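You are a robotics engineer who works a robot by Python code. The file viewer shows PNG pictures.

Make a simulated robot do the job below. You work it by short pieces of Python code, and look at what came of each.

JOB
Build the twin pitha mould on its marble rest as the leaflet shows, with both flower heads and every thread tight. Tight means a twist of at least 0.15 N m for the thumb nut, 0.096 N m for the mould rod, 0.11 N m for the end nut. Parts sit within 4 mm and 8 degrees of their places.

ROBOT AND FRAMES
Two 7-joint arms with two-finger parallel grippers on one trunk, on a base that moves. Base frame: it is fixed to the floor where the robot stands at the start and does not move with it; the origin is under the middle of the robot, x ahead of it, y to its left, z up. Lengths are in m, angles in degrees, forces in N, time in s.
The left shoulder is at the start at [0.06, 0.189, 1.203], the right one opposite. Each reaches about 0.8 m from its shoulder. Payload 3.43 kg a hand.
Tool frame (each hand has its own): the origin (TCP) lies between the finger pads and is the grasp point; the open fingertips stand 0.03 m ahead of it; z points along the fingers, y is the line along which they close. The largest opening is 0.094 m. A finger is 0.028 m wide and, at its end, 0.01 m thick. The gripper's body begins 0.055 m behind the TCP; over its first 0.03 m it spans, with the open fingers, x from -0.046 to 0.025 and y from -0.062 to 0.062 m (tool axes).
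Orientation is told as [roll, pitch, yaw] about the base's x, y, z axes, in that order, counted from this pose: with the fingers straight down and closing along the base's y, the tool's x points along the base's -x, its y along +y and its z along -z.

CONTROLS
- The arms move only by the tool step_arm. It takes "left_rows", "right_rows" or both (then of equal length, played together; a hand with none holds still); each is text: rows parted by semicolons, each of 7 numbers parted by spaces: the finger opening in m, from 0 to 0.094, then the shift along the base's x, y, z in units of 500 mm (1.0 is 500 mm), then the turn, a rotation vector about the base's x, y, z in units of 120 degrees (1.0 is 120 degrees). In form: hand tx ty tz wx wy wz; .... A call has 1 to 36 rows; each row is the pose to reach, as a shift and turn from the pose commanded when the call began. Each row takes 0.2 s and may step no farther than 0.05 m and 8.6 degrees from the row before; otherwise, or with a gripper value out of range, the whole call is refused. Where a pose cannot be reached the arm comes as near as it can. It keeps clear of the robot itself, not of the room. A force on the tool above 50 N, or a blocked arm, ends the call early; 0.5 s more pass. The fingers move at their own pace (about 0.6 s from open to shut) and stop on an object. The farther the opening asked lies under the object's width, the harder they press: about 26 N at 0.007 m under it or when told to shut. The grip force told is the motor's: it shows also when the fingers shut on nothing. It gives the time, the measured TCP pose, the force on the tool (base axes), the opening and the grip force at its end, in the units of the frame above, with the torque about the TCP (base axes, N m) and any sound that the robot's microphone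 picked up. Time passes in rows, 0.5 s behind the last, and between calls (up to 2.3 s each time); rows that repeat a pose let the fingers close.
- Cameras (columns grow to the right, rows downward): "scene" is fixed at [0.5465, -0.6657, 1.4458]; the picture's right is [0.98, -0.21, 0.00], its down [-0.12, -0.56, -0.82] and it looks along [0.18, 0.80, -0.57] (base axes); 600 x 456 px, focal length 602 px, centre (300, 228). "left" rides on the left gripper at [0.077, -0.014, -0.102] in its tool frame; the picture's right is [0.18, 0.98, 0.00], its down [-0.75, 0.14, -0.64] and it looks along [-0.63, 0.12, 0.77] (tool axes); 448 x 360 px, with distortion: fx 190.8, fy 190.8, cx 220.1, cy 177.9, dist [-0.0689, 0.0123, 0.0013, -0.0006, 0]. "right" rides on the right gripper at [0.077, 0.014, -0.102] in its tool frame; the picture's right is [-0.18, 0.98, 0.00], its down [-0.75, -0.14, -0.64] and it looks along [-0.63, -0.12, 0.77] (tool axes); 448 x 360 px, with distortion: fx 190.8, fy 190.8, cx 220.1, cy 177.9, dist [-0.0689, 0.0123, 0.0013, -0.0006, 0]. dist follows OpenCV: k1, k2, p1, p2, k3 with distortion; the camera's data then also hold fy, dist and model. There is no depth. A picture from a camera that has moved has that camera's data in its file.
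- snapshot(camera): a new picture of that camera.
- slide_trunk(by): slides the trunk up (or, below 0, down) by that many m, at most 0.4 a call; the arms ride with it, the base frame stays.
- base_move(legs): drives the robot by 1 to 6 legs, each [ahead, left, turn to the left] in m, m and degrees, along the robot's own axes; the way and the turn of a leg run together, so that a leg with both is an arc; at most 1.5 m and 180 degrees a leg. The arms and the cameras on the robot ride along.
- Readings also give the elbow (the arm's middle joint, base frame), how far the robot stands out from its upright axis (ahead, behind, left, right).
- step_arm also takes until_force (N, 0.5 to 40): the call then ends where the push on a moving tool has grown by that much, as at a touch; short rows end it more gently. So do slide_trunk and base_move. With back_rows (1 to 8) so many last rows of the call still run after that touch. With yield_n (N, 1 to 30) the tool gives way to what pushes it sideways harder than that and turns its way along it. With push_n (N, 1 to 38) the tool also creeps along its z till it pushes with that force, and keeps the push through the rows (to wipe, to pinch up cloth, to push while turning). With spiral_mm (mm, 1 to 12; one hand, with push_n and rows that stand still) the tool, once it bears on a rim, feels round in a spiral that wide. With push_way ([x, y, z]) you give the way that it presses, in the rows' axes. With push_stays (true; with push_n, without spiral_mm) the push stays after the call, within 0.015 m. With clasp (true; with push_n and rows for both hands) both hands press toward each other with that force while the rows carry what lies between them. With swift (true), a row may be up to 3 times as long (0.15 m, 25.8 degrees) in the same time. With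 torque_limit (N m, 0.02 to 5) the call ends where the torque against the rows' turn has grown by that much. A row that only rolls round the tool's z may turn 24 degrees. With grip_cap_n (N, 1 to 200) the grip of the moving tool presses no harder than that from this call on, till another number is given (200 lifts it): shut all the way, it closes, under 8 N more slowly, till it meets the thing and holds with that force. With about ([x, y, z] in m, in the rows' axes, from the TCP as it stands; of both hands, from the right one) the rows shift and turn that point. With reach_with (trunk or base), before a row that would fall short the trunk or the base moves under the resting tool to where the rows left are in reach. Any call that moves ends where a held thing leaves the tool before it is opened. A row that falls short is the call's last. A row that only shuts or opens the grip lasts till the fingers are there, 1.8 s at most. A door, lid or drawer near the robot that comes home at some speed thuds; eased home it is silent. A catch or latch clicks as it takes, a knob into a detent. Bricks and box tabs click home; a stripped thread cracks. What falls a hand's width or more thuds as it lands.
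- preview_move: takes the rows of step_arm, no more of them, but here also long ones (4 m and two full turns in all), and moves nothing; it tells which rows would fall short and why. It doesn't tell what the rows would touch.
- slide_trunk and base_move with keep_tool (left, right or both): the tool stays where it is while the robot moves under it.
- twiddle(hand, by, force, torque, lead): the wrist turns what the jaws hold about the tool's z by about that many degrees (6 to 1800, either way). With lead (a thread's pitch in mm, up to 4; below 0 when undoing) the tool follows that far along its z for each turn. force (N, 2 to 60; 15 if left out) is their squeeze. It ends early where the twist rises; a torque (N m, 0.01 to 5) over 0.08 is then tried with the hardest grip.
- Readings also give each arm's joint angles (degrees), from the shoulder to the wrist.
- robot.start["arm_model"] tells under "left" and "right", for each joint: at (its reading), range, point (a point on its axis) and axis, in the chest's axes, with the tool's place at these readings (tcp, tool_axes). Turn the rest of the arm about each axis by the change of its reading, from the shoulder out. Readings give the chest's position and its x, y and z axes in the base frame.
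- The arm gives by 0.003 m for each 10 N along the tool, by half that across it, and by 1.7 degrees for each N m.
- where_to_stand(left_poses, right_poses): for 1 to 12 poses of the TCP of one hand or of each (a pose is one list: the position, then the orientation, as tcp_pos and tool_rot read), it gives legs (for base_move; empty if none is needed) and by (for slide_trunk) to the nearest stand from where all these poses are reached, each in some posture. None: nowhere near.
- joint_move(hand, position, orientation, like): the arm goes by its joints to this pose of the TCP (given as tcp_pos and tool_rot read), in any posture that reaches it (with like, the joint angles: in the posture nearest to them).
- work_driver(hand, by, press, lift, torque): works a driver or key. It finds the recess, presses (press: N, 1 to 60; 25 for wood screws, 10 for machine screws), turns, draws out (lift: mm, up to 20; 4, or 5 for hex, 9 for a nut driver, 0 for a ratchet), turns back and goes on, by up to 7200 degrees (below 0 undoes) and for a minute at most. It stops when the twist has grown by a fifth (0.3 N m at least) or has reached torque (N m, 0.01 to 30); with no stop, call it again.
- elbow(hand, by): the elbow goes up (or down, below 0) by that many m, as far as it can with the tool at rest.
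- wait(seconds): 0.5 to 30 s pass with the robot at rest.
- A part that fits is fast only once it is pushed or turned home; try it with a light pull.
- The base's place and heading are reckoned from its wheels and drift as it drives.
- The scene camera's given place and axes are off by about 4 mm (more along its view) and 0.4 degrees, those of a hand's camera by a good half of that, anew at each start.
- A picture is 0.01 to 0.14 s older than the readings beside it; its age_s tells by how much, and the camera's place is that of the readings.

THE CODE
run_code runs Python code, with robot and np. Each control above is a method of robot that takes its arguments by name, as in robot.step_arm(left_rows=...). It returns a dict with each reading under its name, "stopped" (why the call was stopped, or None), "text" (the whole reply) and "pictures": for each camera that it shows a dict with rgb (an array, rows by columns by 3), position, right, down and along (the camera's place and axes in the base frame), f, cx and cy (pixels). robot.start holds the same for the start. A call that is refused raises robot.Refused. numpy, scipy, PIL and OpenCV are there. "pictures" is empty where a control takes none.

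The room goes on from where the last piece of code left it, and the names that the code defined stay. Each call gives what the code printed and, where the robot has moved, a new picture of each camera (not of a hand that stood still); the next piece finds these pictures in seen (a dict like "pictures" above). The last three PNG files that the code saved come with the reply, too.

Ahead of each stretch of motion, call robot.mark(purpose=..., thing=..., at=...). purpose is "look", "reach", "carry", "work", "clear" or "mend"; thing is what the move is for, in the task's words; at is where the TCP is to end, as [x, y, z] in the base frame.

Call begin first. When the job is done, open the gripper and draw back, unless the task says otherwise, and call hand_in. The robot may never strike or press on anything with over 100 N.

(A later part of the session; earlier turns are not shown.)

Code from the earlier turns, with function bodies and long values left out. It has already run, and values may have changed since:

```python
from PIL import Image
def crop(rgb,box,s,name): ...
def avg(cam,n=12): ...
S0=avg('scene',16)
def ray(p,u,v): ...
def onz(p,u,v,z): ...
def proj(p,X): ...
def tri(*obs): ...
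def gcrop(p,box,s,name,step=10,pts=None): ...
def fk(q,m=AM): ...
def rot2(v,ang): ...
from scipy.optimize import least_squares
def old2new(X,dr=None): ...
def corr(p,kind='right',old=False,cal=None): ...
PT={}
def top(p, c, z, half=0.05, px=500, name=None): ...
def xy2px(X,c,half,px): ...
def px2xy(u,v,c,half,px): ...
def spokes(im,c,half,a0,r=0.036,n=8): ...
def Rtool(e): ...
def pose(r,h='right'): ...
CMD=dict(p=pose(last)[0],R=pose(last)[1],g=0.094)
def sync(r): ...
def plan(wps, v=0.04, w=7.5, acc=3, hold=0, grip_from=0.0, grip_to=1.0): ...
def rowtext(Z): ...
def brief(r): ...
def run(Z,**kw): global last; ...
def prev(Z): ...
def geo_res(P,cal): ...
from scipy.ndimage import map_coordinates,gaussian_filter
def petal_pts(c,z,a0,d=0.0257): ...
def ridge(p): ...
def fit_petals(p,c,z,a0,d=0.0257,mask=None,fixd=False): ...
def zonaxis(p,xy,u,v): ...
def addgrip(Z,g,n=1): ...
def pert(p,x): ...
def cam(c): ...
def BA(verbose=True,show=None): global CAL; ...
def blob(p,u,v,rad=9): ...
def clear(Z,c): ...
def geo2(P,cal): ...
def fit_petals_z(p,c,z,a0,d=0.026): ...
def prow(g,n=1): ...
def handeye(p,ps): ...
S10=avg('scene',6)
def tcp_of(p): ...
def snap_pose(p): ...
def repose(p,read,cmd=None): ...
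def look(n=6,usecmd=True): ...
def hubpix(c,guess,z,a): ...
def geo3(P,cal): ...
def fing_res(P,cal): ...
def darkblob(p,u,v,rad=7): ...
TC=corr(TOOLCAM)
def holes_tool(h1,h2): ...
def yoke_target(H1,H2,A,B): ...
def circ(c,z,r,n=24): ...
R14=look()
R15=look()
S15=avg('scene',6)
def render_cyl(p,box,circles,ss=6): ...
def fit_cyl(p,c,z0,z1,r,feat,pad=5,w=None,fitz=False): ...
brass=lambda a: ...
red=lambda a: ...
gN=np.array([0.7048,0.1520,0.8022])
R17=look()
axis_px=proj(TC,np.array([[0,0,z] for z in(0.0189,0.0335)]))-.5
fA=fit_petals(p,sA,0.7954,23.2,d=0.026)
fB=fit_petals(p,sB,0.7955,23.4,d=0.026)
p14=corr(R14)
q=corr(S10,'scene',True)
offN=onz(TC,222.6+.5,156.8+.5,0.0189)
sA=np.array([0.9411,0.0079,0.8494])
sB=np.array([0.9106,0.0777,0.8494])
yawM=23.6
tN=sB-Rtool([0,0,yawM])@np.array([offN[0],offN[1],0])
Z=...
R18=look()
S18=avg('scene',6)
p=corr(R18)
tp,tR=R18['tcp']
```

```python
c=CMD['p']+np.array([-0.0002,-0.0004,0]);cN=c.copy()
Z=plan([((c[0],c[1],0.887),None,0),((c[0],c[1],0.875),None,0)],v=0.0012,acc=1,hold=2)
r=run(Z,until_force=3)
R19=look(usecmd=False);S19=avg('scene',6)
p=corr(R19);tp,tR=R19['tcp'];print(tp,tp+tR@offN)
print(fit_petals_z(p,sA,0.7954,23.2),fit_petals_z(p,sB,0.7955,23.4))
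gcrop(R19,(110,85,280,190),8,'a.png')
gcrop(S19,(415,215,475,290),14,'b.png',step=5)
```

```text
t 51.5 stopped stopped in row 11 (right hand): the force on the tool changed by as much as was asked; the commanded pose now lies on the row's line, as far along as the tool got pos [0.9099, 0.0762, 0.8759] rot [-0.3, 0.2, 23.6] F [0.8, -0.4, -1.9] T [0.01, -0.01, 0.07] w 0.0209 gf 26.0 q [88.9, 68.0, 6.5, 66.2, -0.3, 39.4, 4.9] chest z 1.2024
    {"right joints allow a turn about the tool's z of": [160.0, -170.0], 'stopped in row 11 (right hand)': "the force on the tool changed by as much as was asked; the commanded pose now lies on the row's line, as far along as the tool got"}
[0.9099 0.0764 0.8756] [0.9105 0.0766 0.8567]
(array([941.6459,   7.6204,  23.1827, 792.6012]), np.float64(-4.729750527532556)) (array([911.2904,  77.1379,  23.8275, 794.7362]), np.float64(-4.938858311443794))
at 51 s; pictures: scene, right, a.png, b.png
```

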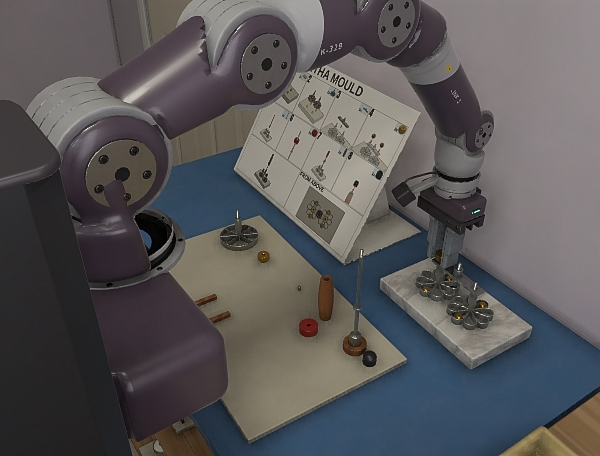

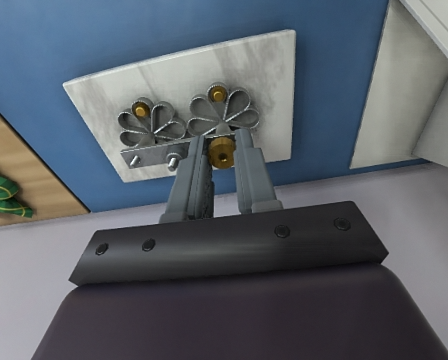

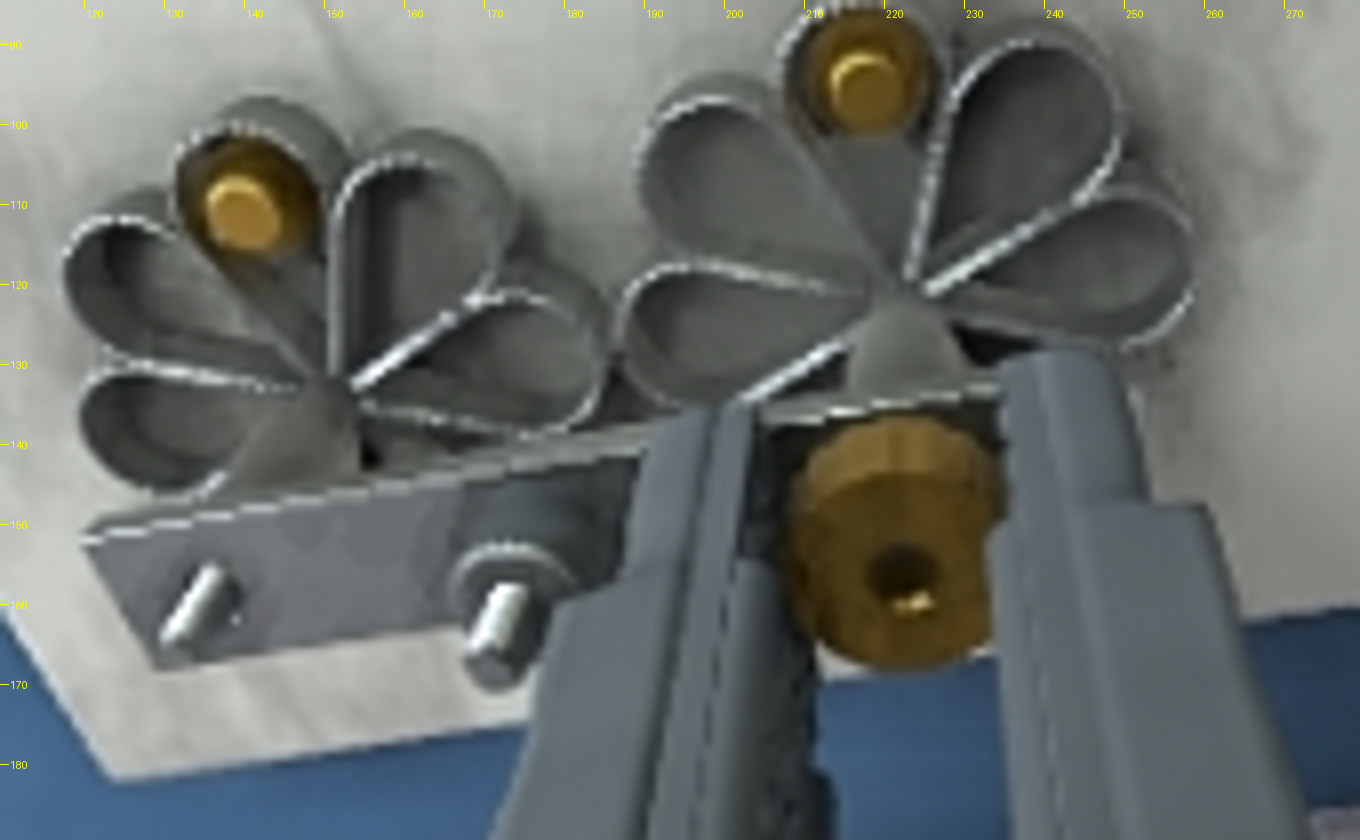

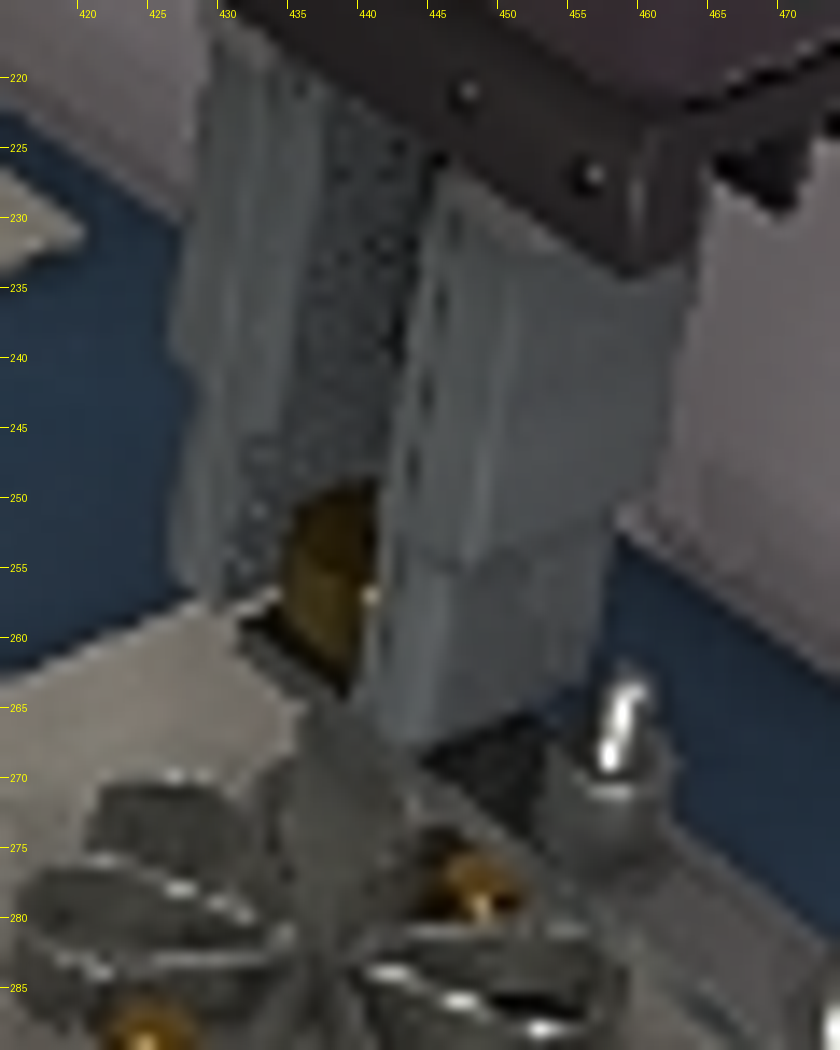

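```python
a=gcrop(S18,(405,235,500,335),8,None);b=gcrop(S19,(405,235,500,335),8,None)
Image.fromarray(np.hstack([np.array(a),np.array(b)])).save('a.png')
for S_ in(S18,S19):
    q=corr(S_,'scene',True);print(fit_petals(q,sA,0.7954,23.2,d=0.026,fixd=True),fit_petals(q,sB,0.7955,23.2,d=0.026,fixd=True))
r=robot.wait(seconds=1.0);brief(r);last=r
```

```text
(array([941.1653,   8.0512,  23.1364,  26.1409]), np.float64(-4.163146187068895)) (array([910.2318,  77.8949,  24.28  ,  26.276 ]), np.float64(-3.465637909508026))
(array([941.197 ,   8.0149,  23.1251,  26.2892]), np.float64(-4.073309668230594)) (array([911.6017,  79.4638,  23.9103,  24.9936]), np.float64(-3.5714986725229236))
t 52.5 stopped None pos [0.9103, 0.0764, 0.876] rot [-0.3, 0.2, 23.6] F [-0.1, 1.2, -1.6] T [-0.01, 0.0, 0.0] w 0.0209 gf 25.8 q [88.9, 68.0, 6.5, 66.1, -0.4, 39.4, 4.9] chest z 1.2024
    {'right_mean force': [-0.12, -0.18, -1.44]}
at 52 s; pictures: scene, a.png
```

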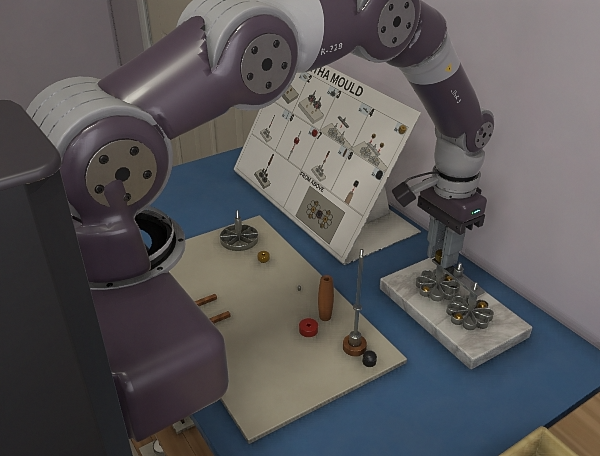

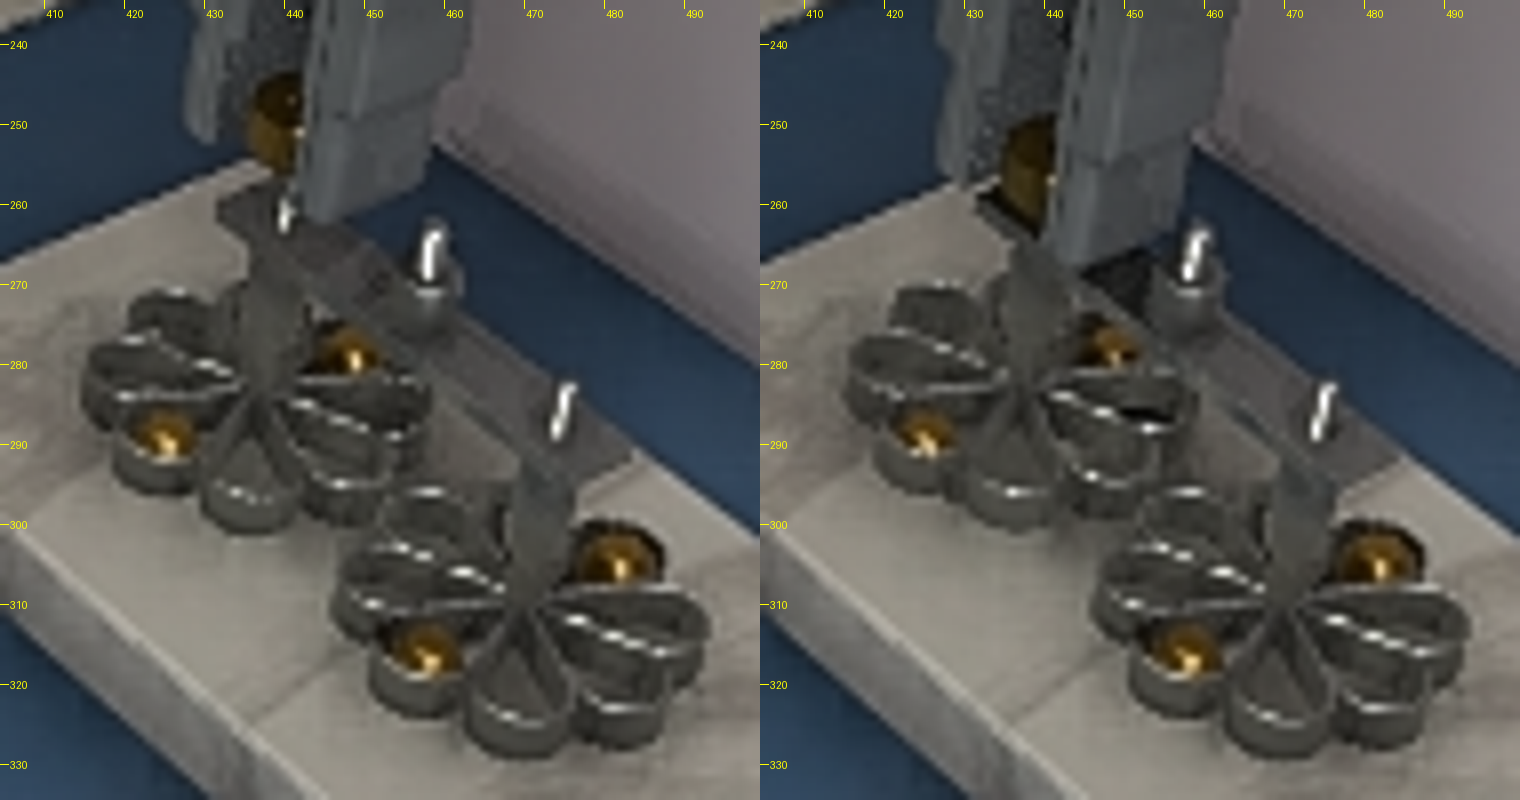

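```python
robot.mark(purpose='work',thing='thumb nut',at=[0.910,0.077,0.872])
r=robot.twiddle(hand='right',by=1800,force=15,torque=0.22,lead=0.8);last=r;brief(r);sync(r);CMD['g']=r['right_gripper_width']
print(r['text'].split('\n')[-3:])
R20=look(usecmd=False);S20=avg('scene',6)
gcrop(R20,(110,65,330,200),6,'a.png')
gcrop(S20,(405,225,500,335),10,'b.png')
```

```text
t 117.2 stopped None pos [0.9119, 0.0784, 0.8745] rot [-0.6, 0.0, -116.9] F [-0.5, -0.4, 0.7] T [0.01, -0.01, -0.02] w 0.0337 gf 0.1 q [89.2, 63.5, 19.1, 55.6, 0.6, 42.2, 144.4] chest z 1.2024
    {'right_mean force': [-0.17, 0.08, 0.17], 'fingers rolled': 1220.0, 'strokes': 8}
['chest axes: [[-0.4566, 0.8897, -0.0011], [-0.8897, -0.4566, 0.0016], [0.0009, 0.0017, 1.0]]', 'fingers rolled: 1220.0', 'strokes: 8']
at 117 s; pictures: scene, right, a.png, b.png
```

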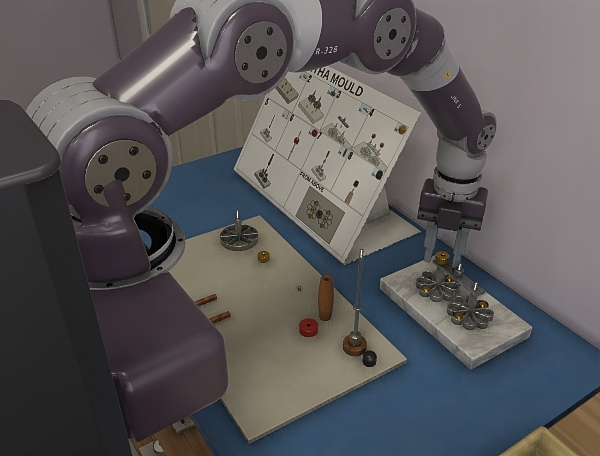

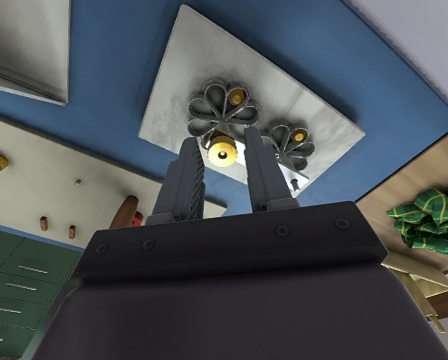

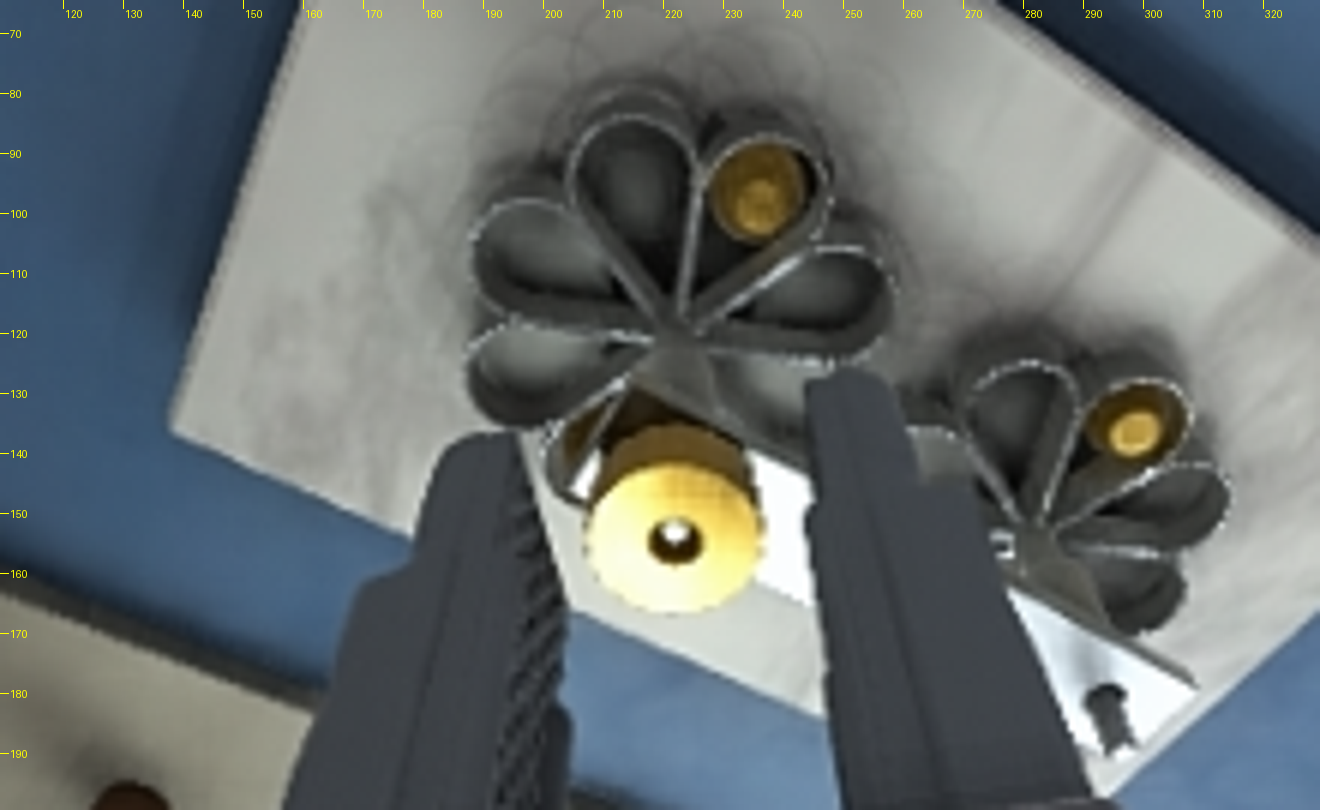

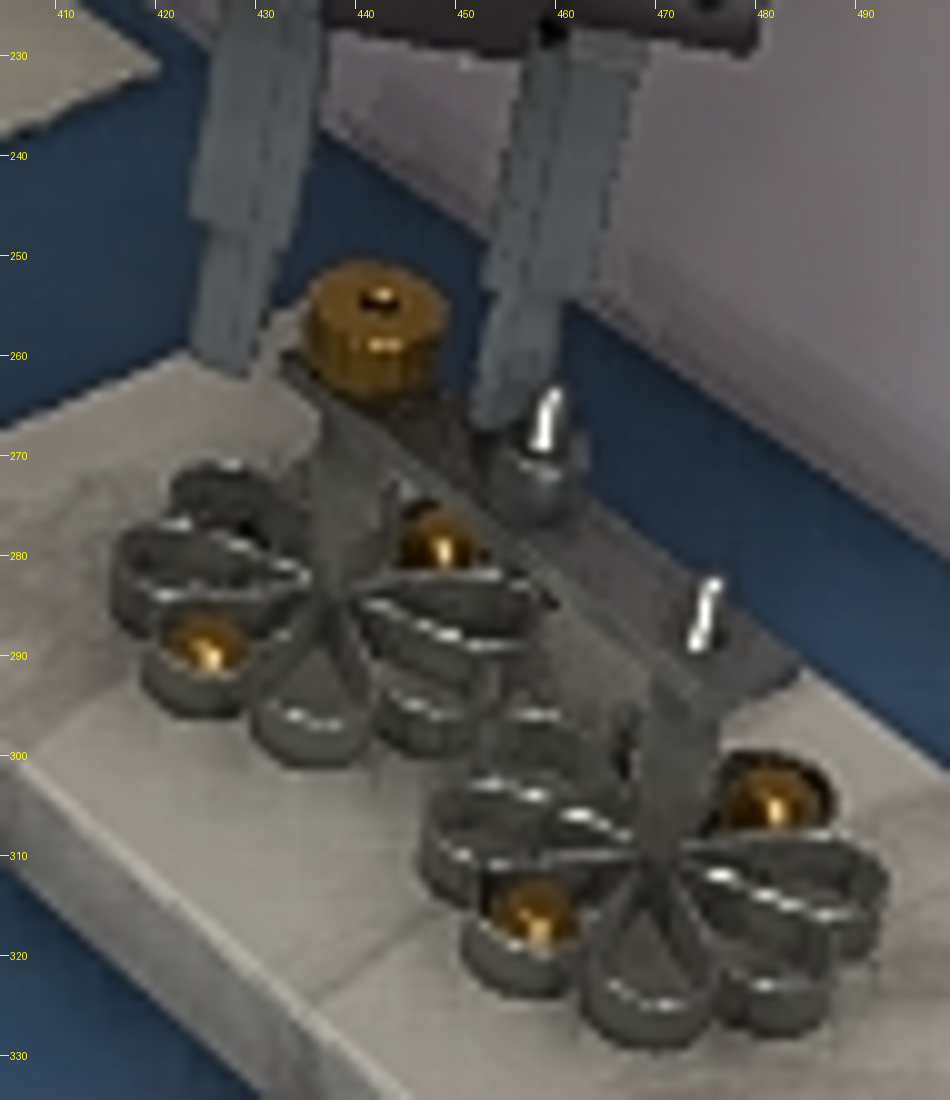

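```python
print(r['text'])
p=corr(R20);Sc=cam('S');print(R20['tcp'][0])
print('nut top',tri((Sc,442.0+.5,254.2+.5),(p,222.0+.5,154.6+.5)))
fB=fit_petals_z(p,sB,0.7955,21);print(fB, fit_petals_z(p,sA,0.7955,23))
print('on axis',zonaxis(p,fB[0][:2]/1000,222.0,154.6),zonaxis(Sc,fB[0][:2]/1000,442.0,254.2))
gcrop(S20,(428,244,456,274),30,'b.png',step=2,pts=proj(Sc,np.vstack([circ(fB[0][:2]/1000,0.8545,0.0107),circ(fB[0][:2]/1000,0.840,0.0107)]))-.5)
gcrop(S0,(294,262,322,292),30,'a.png',step=2,pts=proj(Sc,np.vstack([circ(PT['n2'],0.7823,0.0107),circ(PT['n2'],0.7677,0.0107)]))-.5)
```

```text
t: 117.2
left_tcp_pos: [-0.1121, 0.0857, 0.9866]
left_tool_rot: [0.0, 0.0, 117.2]
left_force: [0.2, -0.1, -0.7]
left_mean force: [-0.08, 0.11, -0.17]
left_ft_torque: [0.01, 0.01, 0.01]
left_gripper_width: 0.0941
left_grasp_force: 0.1
left_joint angles: [2.4, 51.4, 3.2, 82.3, 0.0, 43.2, -2.5]
left_elbow: [-0.0088, -0.099, 1.3645]
right_tcp_pos: [0.9119, 0.0784, 0.8745]
right_tool_rot: [-0.6, 0.0, -116.9]
right_force: [-0.5, -0.4, 0.7]
right_mean force: [-0.17, 0.08, 0.17]
right_ft_torque: [0.01, -0.01, -0.02]
right_gripper_width: 0.0337
right_grasp_force: 0.1
right_joint angles: [89.2, 63.5, 19.1, 55.6, 0.6, 42.2, 144.4]
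right_elbow: [0.7288, -0.0189, 1.2627]
trunk travel left (down, up): [-0.775, 0.215]
robot x, y, heading: [0.3251, -0.2998, 117.4]
stands out: [0.59, 0.265, 0.27, 0.797]
chest position: [0.3221, -0.3015, 1.2024]
chest axes: [[-0.4566, 0.8897, -0.0011], [-0.8897, -0.4566, 0.0016], [0.0009, 0.0017, 1.0]]
fingers rolled: 1220.0
strokes: 8
[0.9128 0.078  0.8751]
nut top (array([0.912 , 0.0784, 0.8544]), [0.4, 0.4])
(array([911.7813,  77.5311,  21.7954, 795.6877]), np.float64(-5.894829003354201)) (array([941.7146,   8.6409,  23.88  , 797.0345]), np.float64(-3.437027936160223))
on axis (np.float64(0.853), np.float64(0.2)) (np.float64(0.8551), np.float64(0.4))
at 117 s; pictures: b.png, a.png
```

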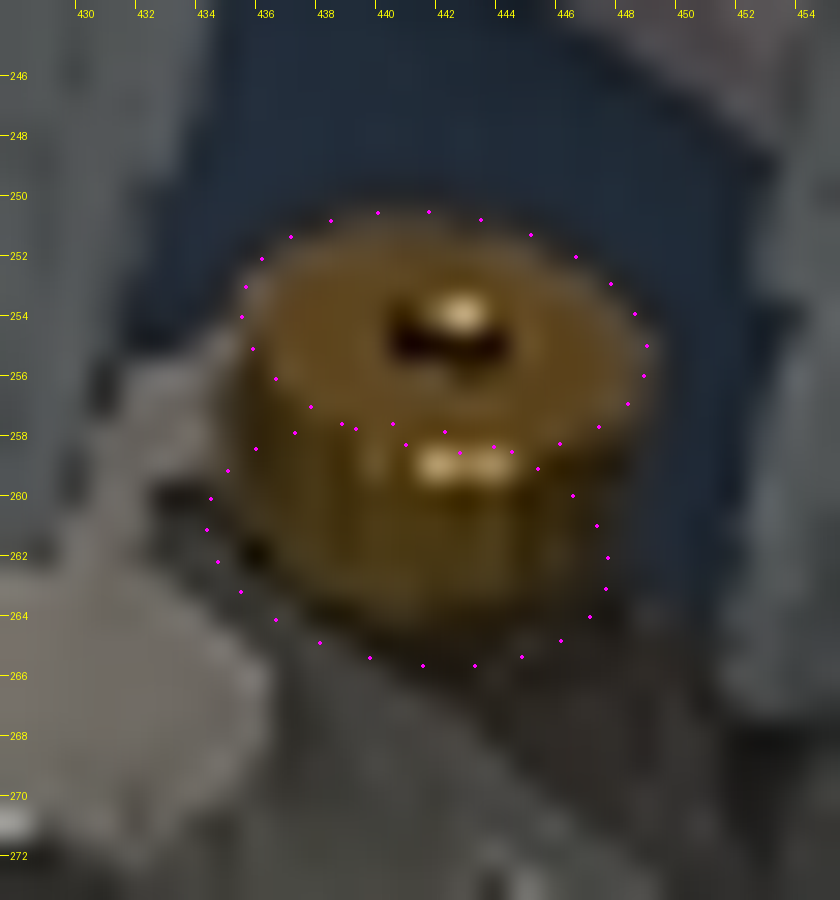

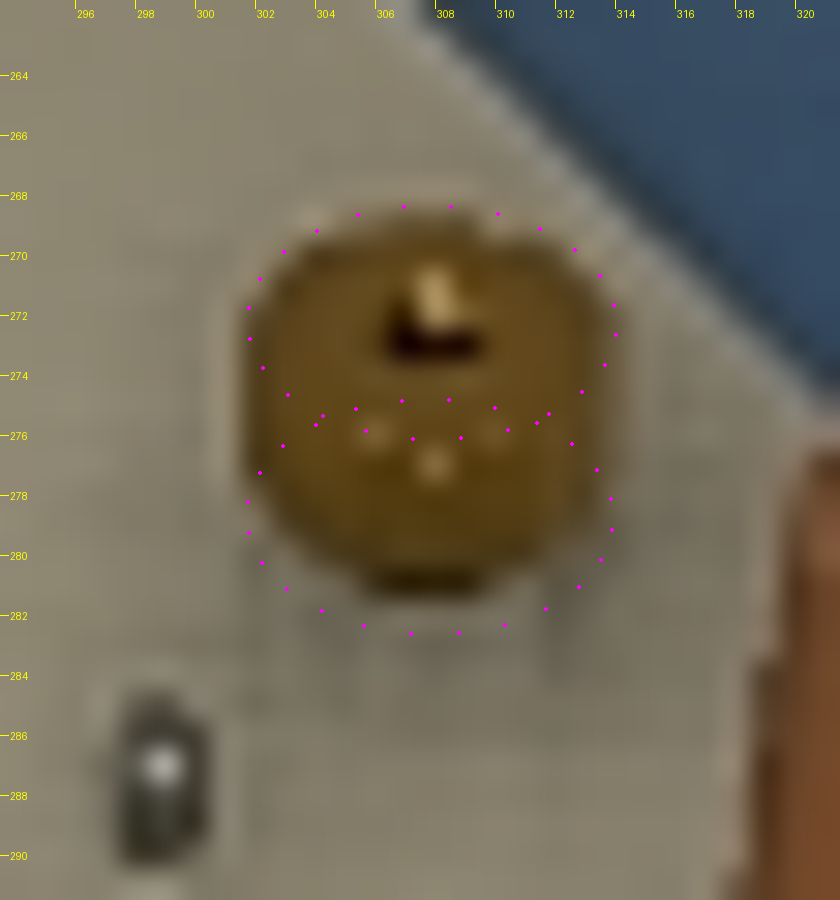

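```python
r=robot.twiddle(hand='right',by=900,force=20,torque=0.22,lead=0.8);last=r;brief(r);sync(r);CMD['g']=r['right_gripper_width']
R21=look(usecmd=False);S21=avg('scene',6)
gcrop(R21,(110,65,330,200),6,'a.png')
gcrop(S21,(405,225,500,335),10,'b.png')
```

```text
t 173.7 stopped None pos [0.9123, 0.0774, 0.8733] rot [-0.4, -0.7, -116.7] F [-0.7, 0.5, -0.2] T [-0.02, 0.02, -0.02] w 0.0329 gf 0.1 q [89.0, 63.6, 20.0, 54.0, 0.1, 43.0, 144.7] chest z 1.2025
    {'right_mean force': [-0.4, -0.12, 0.08], 'fingers rolled': 900.0, 'strokes': 6}
at 174 s; pictures: scene, a.png, b.png
```

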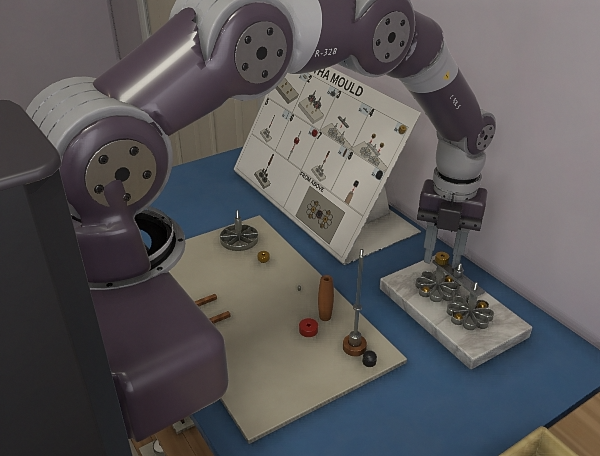

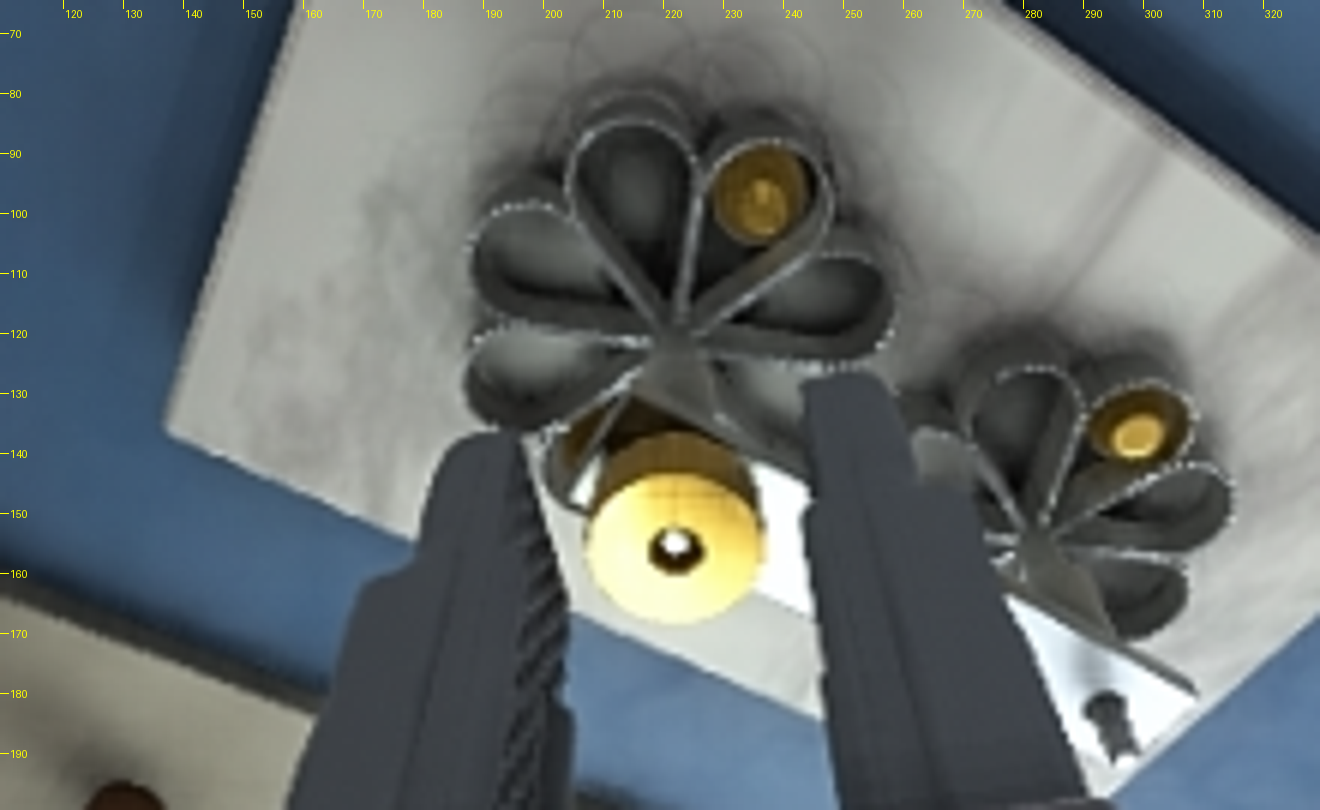

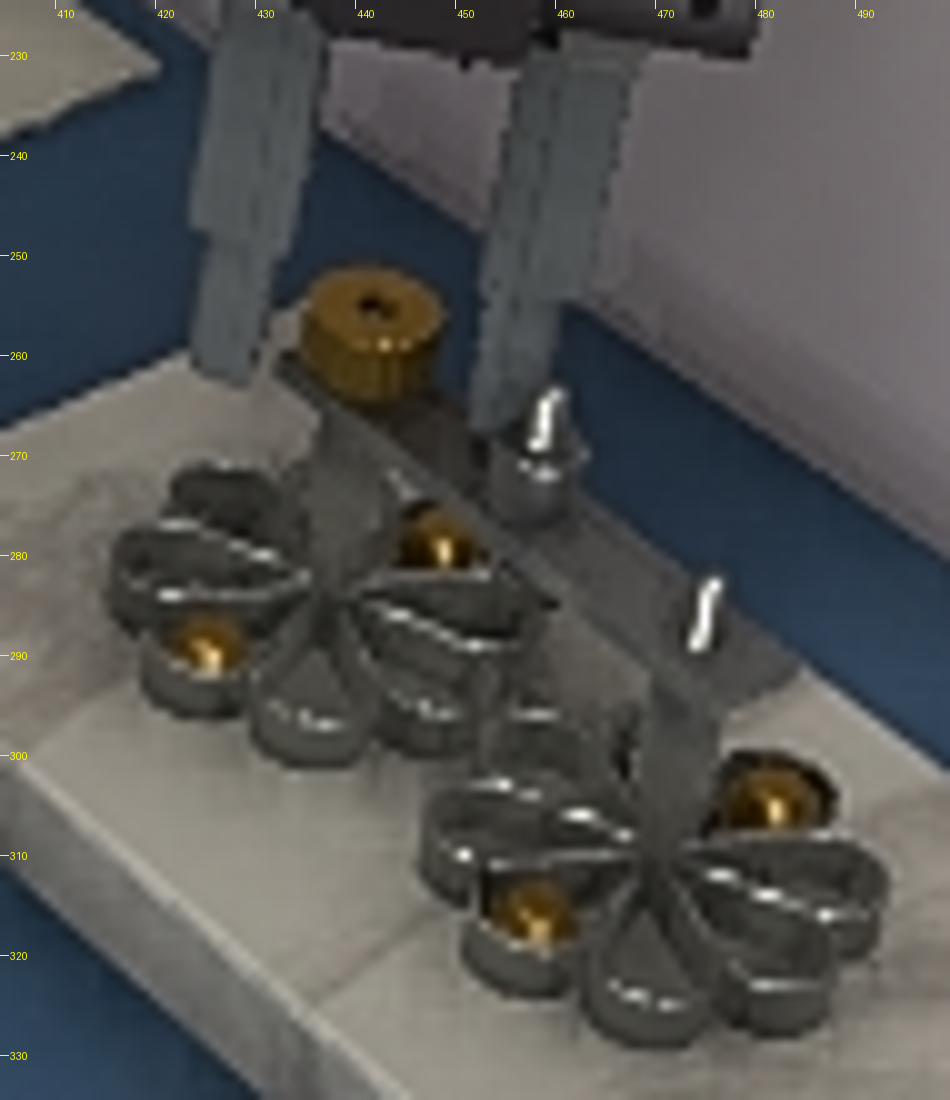

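```python
def shift(a,b,box,mask=None):
    A=a['rgb'].astype(float);B=b['rgb'].astype(float)
    A=gaussian_filter(A,(0.7,0.7,0));B=gaussian_filter(B,(0.7,0.7,0))
    yy,xx=np.mgrid[box[1]:box[3],box[0]:box[2]]
    def f(x): return np.concatenate([(map_coordinates(B[...,c],[yy+x[1],xx+x[0]],order=3)*x[2]-A[yy,xx,c]).ravel() for c in range(3)])
    return least_squares(f,[0,0,1.],diff_step=None,loss='soft_l1',f_scale=5).x[:2]
print('scene nut',shift(S20,S21,(433,248,450,258)),'head',shift(S20,S21,(414,284,445,303)),'boss',shift(S20,S21,(454,262,464,278)))
for R_ in(R20,R21):
    p=corr(R_);f=fit_petals(p,sB,0.7955,21.8,d=0.026,fixd=True)
    a=R_['rgb'].astype(float)
    m=(a[...,0]>170)&(a[...,0]-a[...,2]>25);m[:135]=0;m[175:]=0;m[:,:203]=0;m[:,240:]=0
    from scipy.ndimage import binary_fill_holes
    m=binary_fill_holes(m);yy,xx=np.nonzero(m);c=(xx.mean(),yy.mean())
    print(R_['tcp'][0],f[0],c,m.sum(),zonaxis(p,f[0][:2]/1000,*c))
Image.fromarray(np.hstack([np.array(gcrop(R_,(195,115,255,175),12,None,step=5)) for R_ in(R20,R21)])).save('a.png')
Image.fromarray(np.hstack([np.array(gcrop(R_,(426,244,466,284),18,None,step=5)) for R_ in(S20,S21)])).save('b.png')
```

```text
scene nut [-0.1104  0.2829] head [-0.0985  0.0776] boss [-0.1873 -0.0021]
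[0.9128 0.078  0.8751] [911.7341  77.4853  21.7887  26.2892] (np.float64(222.77325581395348), np.float64(153.80232558139534)) 516 (np.float64(0.8519), np.float64(0.9))
[0.913  0.0772 0.8734] [911.7368  75.8638  21.7937  26.6363] (np.float64(222.08503401360545), np.float64(156.1768707482993)) 588 (np.float64(0.8525), np.float64(0.1))
at 174 s; pictures: a.png, b.png
```

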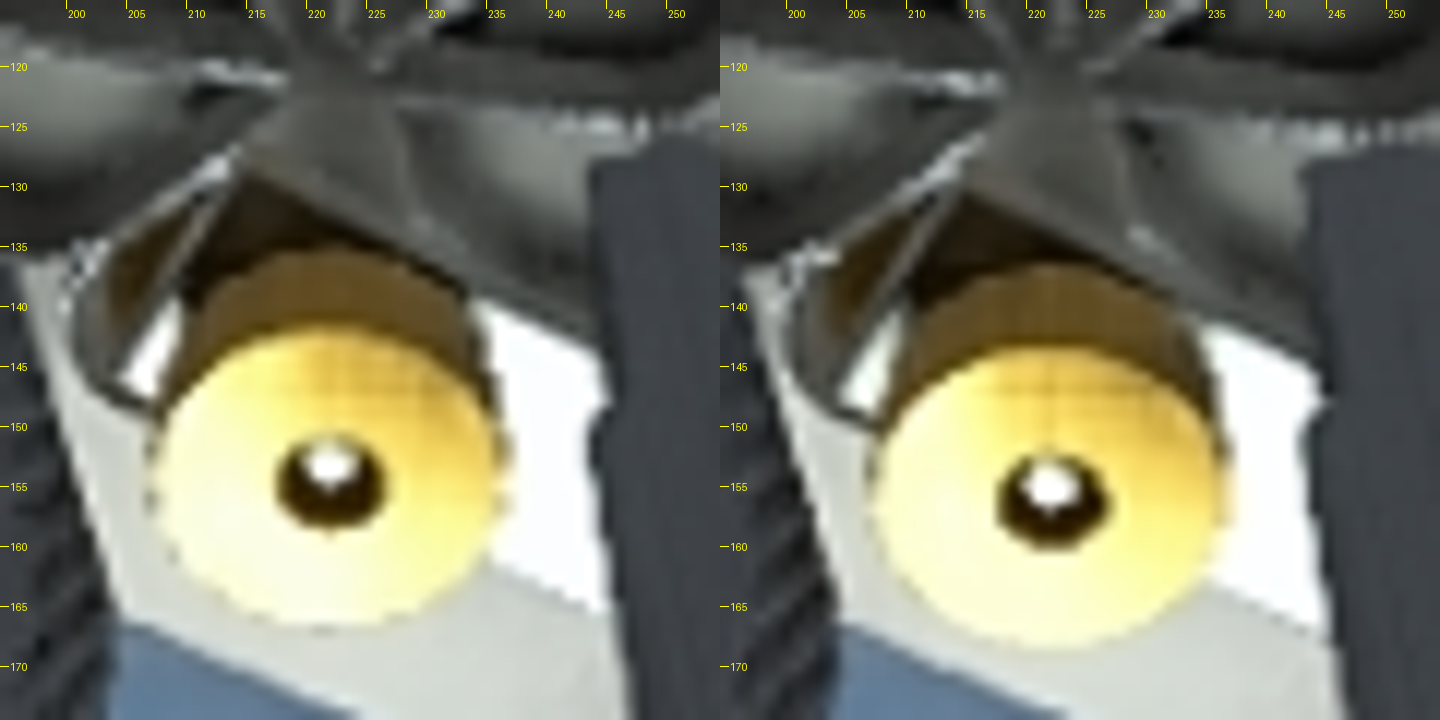

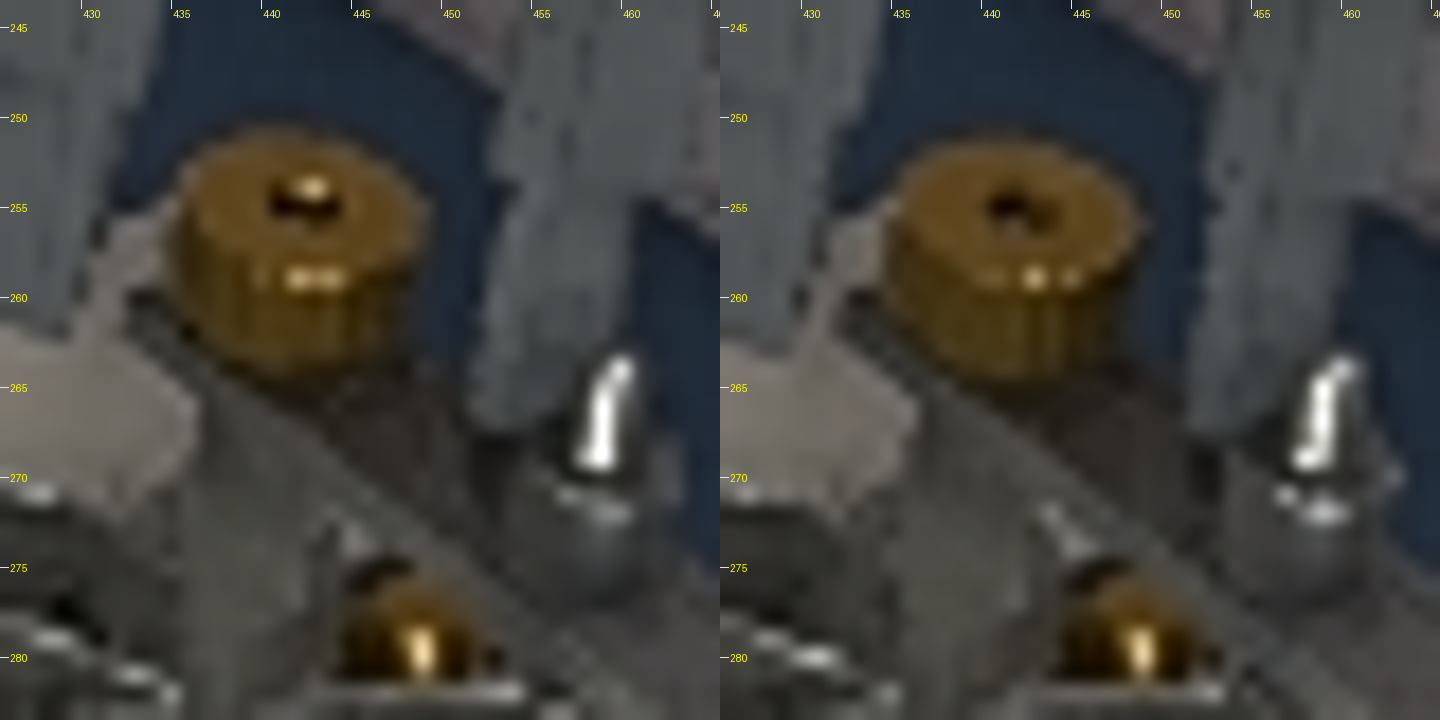

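```python
def rollrows(angles,g,dz=None,dp=None):
    # angles: cumulative yaw changes in degrees (below 0 = clockwise from above), about the tool's own z
    zax=-CMD['R'][:,2]
    Z=np.array([np.r_[CMD['p'],zax*np.radians(a),g] for a in angles])
    if dz is not None: Z[:,2]+=dz
    return Z
Z=np.vstack([prow(0.0),rollrows([-4,-8,-12,-16,-20],0.0)])
r=run(Z,torque_limit=0.22)
r=robot.wait(seconds=0.5);brief(r);last=r
R22=look(usecmd=False);S22=avg('scene',6)
gcrop(R22,(160,85,290,200),8,'a.png')
```

```text
t 176.4 stopped stopped in row 6 (right hand): the torque grew by the amount asked; the commanded pose is now the measured one pos [0.9119, 0.0774, 0.8737] rot [-0.1, -0.8, -134.9] F [0.1, -0.5, 0.2] T [-0.02, -0.02, 0.0] w 0.0205 gf 26.4 q [88.9, 63.5, 20.1, 54.1, -0.1, 43.1, 163.2] chest z 1.2025
    {"right joints allow a turn about the tool's z of": [10.0, -330.0], 'stopped in row 6 (right hand)': 'the torque grew by the amount asked; the commanded pose is now the measured one'}
t 176.9 stopped None pos [0.9119, 0.0774, 0.8737] rot [-0.1, -0.8, -134.9] F [-1.5, -1.4, 0.5] T [-0.02, -0.01, 0.0] w 0.0205 gf 26.0 q [88.9, 63.6, 20.0, 54.0, -0.1, 43.1, 163.2] chest z 1.2025
    {'right_mean force': [-0.6, -0.7, 0.6]}
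at 177 s; pictures: scene, right, a.png
```

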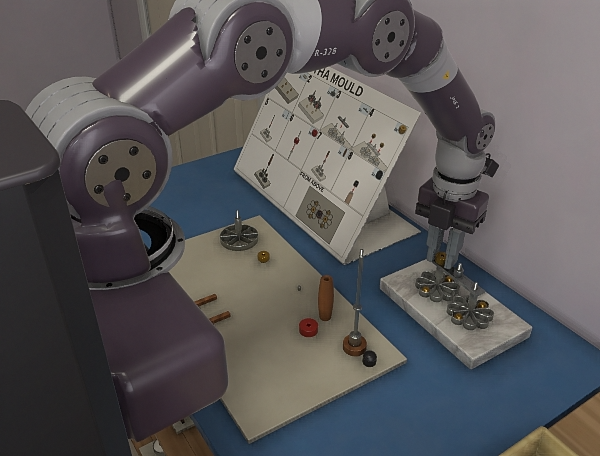

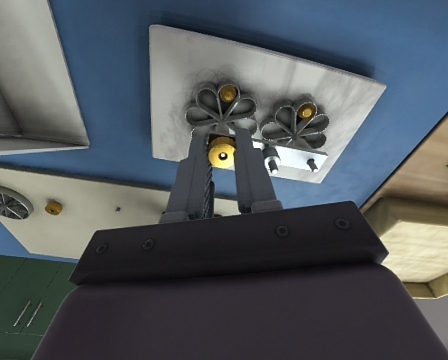

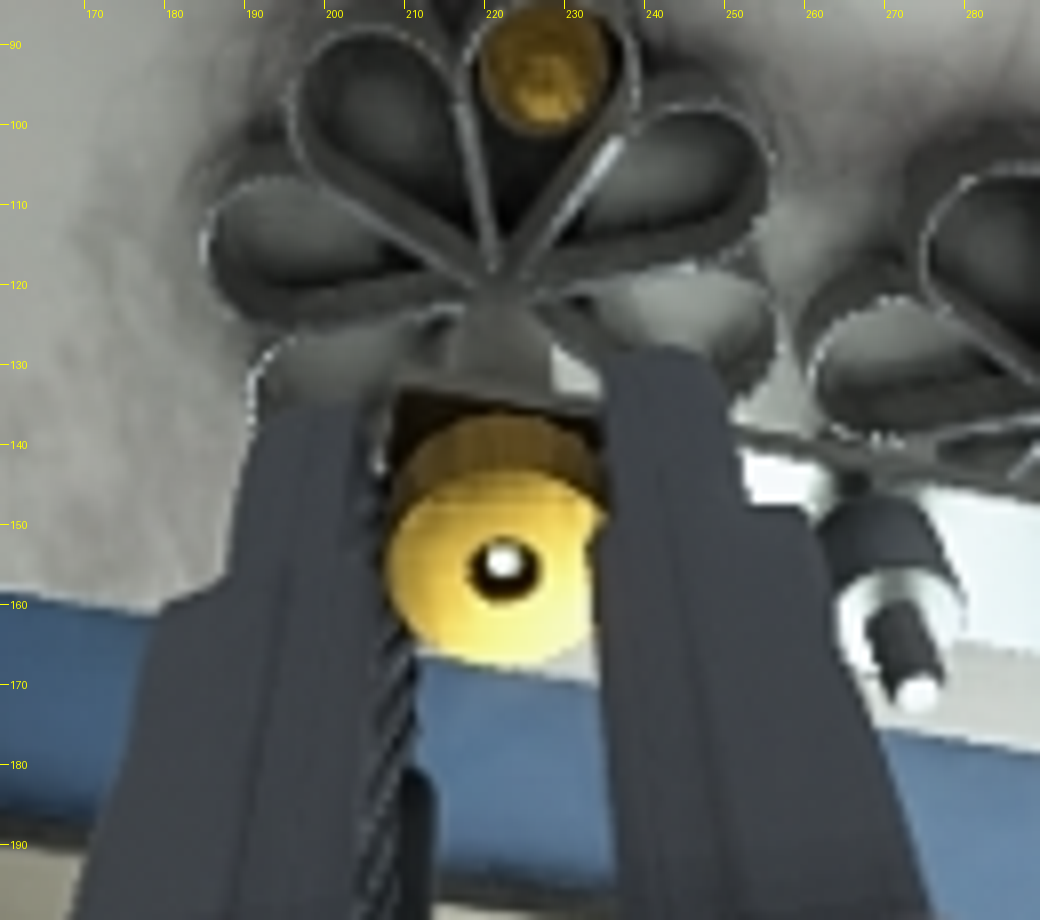

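```python
Z=rollrows([-1.2,-2.4,-3.6,-4.8,-6,-7,-7],0.0)
r=run(Z,torque_limit=0.22)
R23=look(usecmd=False);S23=avg('scene',6)
for R_ in(R21,R22,R23):
    p=corr(R_);print(fit_petals(p,sB,0.7955,21.8,d=0.026,fixd=True)[0],fit_petals(p,sA,0.7955,23,d=0.026,fixd=True)[0])
print('marble',shift(S0,S23,(460,335,535,372)),shift(S0,S23,(376,262,410,292)))
Image.fromarray(np.hstack([np.array(gcrop(R_,(195,125,255,175),12,None,step=5)) for R_ in(R22,R23)])).save('a.png')
```

```text
t 177.8 stopped stopped in row 3 (right hand): the torque grew by the amount asked; the commanded pose is now the measured one pos [0.9123, 0.0778, 0.8737] rot [-0.1, -1.1, -136.0] F [-0.5, -0.7, 0.0] T [0.03, 0.01, 0.01] w 0.0206 gf 25.8 q [88.9, 63.8, 19.8, 53.8, -0.2, 43.5, 164.4] chest z 1.2025
    {"right joints allow a turn about the tool's z of": [0.0, -330.0], 'stopped in row 3 (right hand)': 'the torque grew by the amount asked; the commanded pose is now the measured one'}
[911.7368  75.8638  21.7937  26.6363] [942.4485   5.8361  24.8135  25.6941]
[911.6335  76.17    22.4258  26.4245] [942.0609   6.7507  23.8155  26.5151]
[911.3556  76.2645  22.0074  26.5746] [941.6738   6.6547  23.9353  26.3767]
marble [0.0681 0.0647] [-0.1098  0.1087]
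at 178 s; pictures: scene, a.png
```

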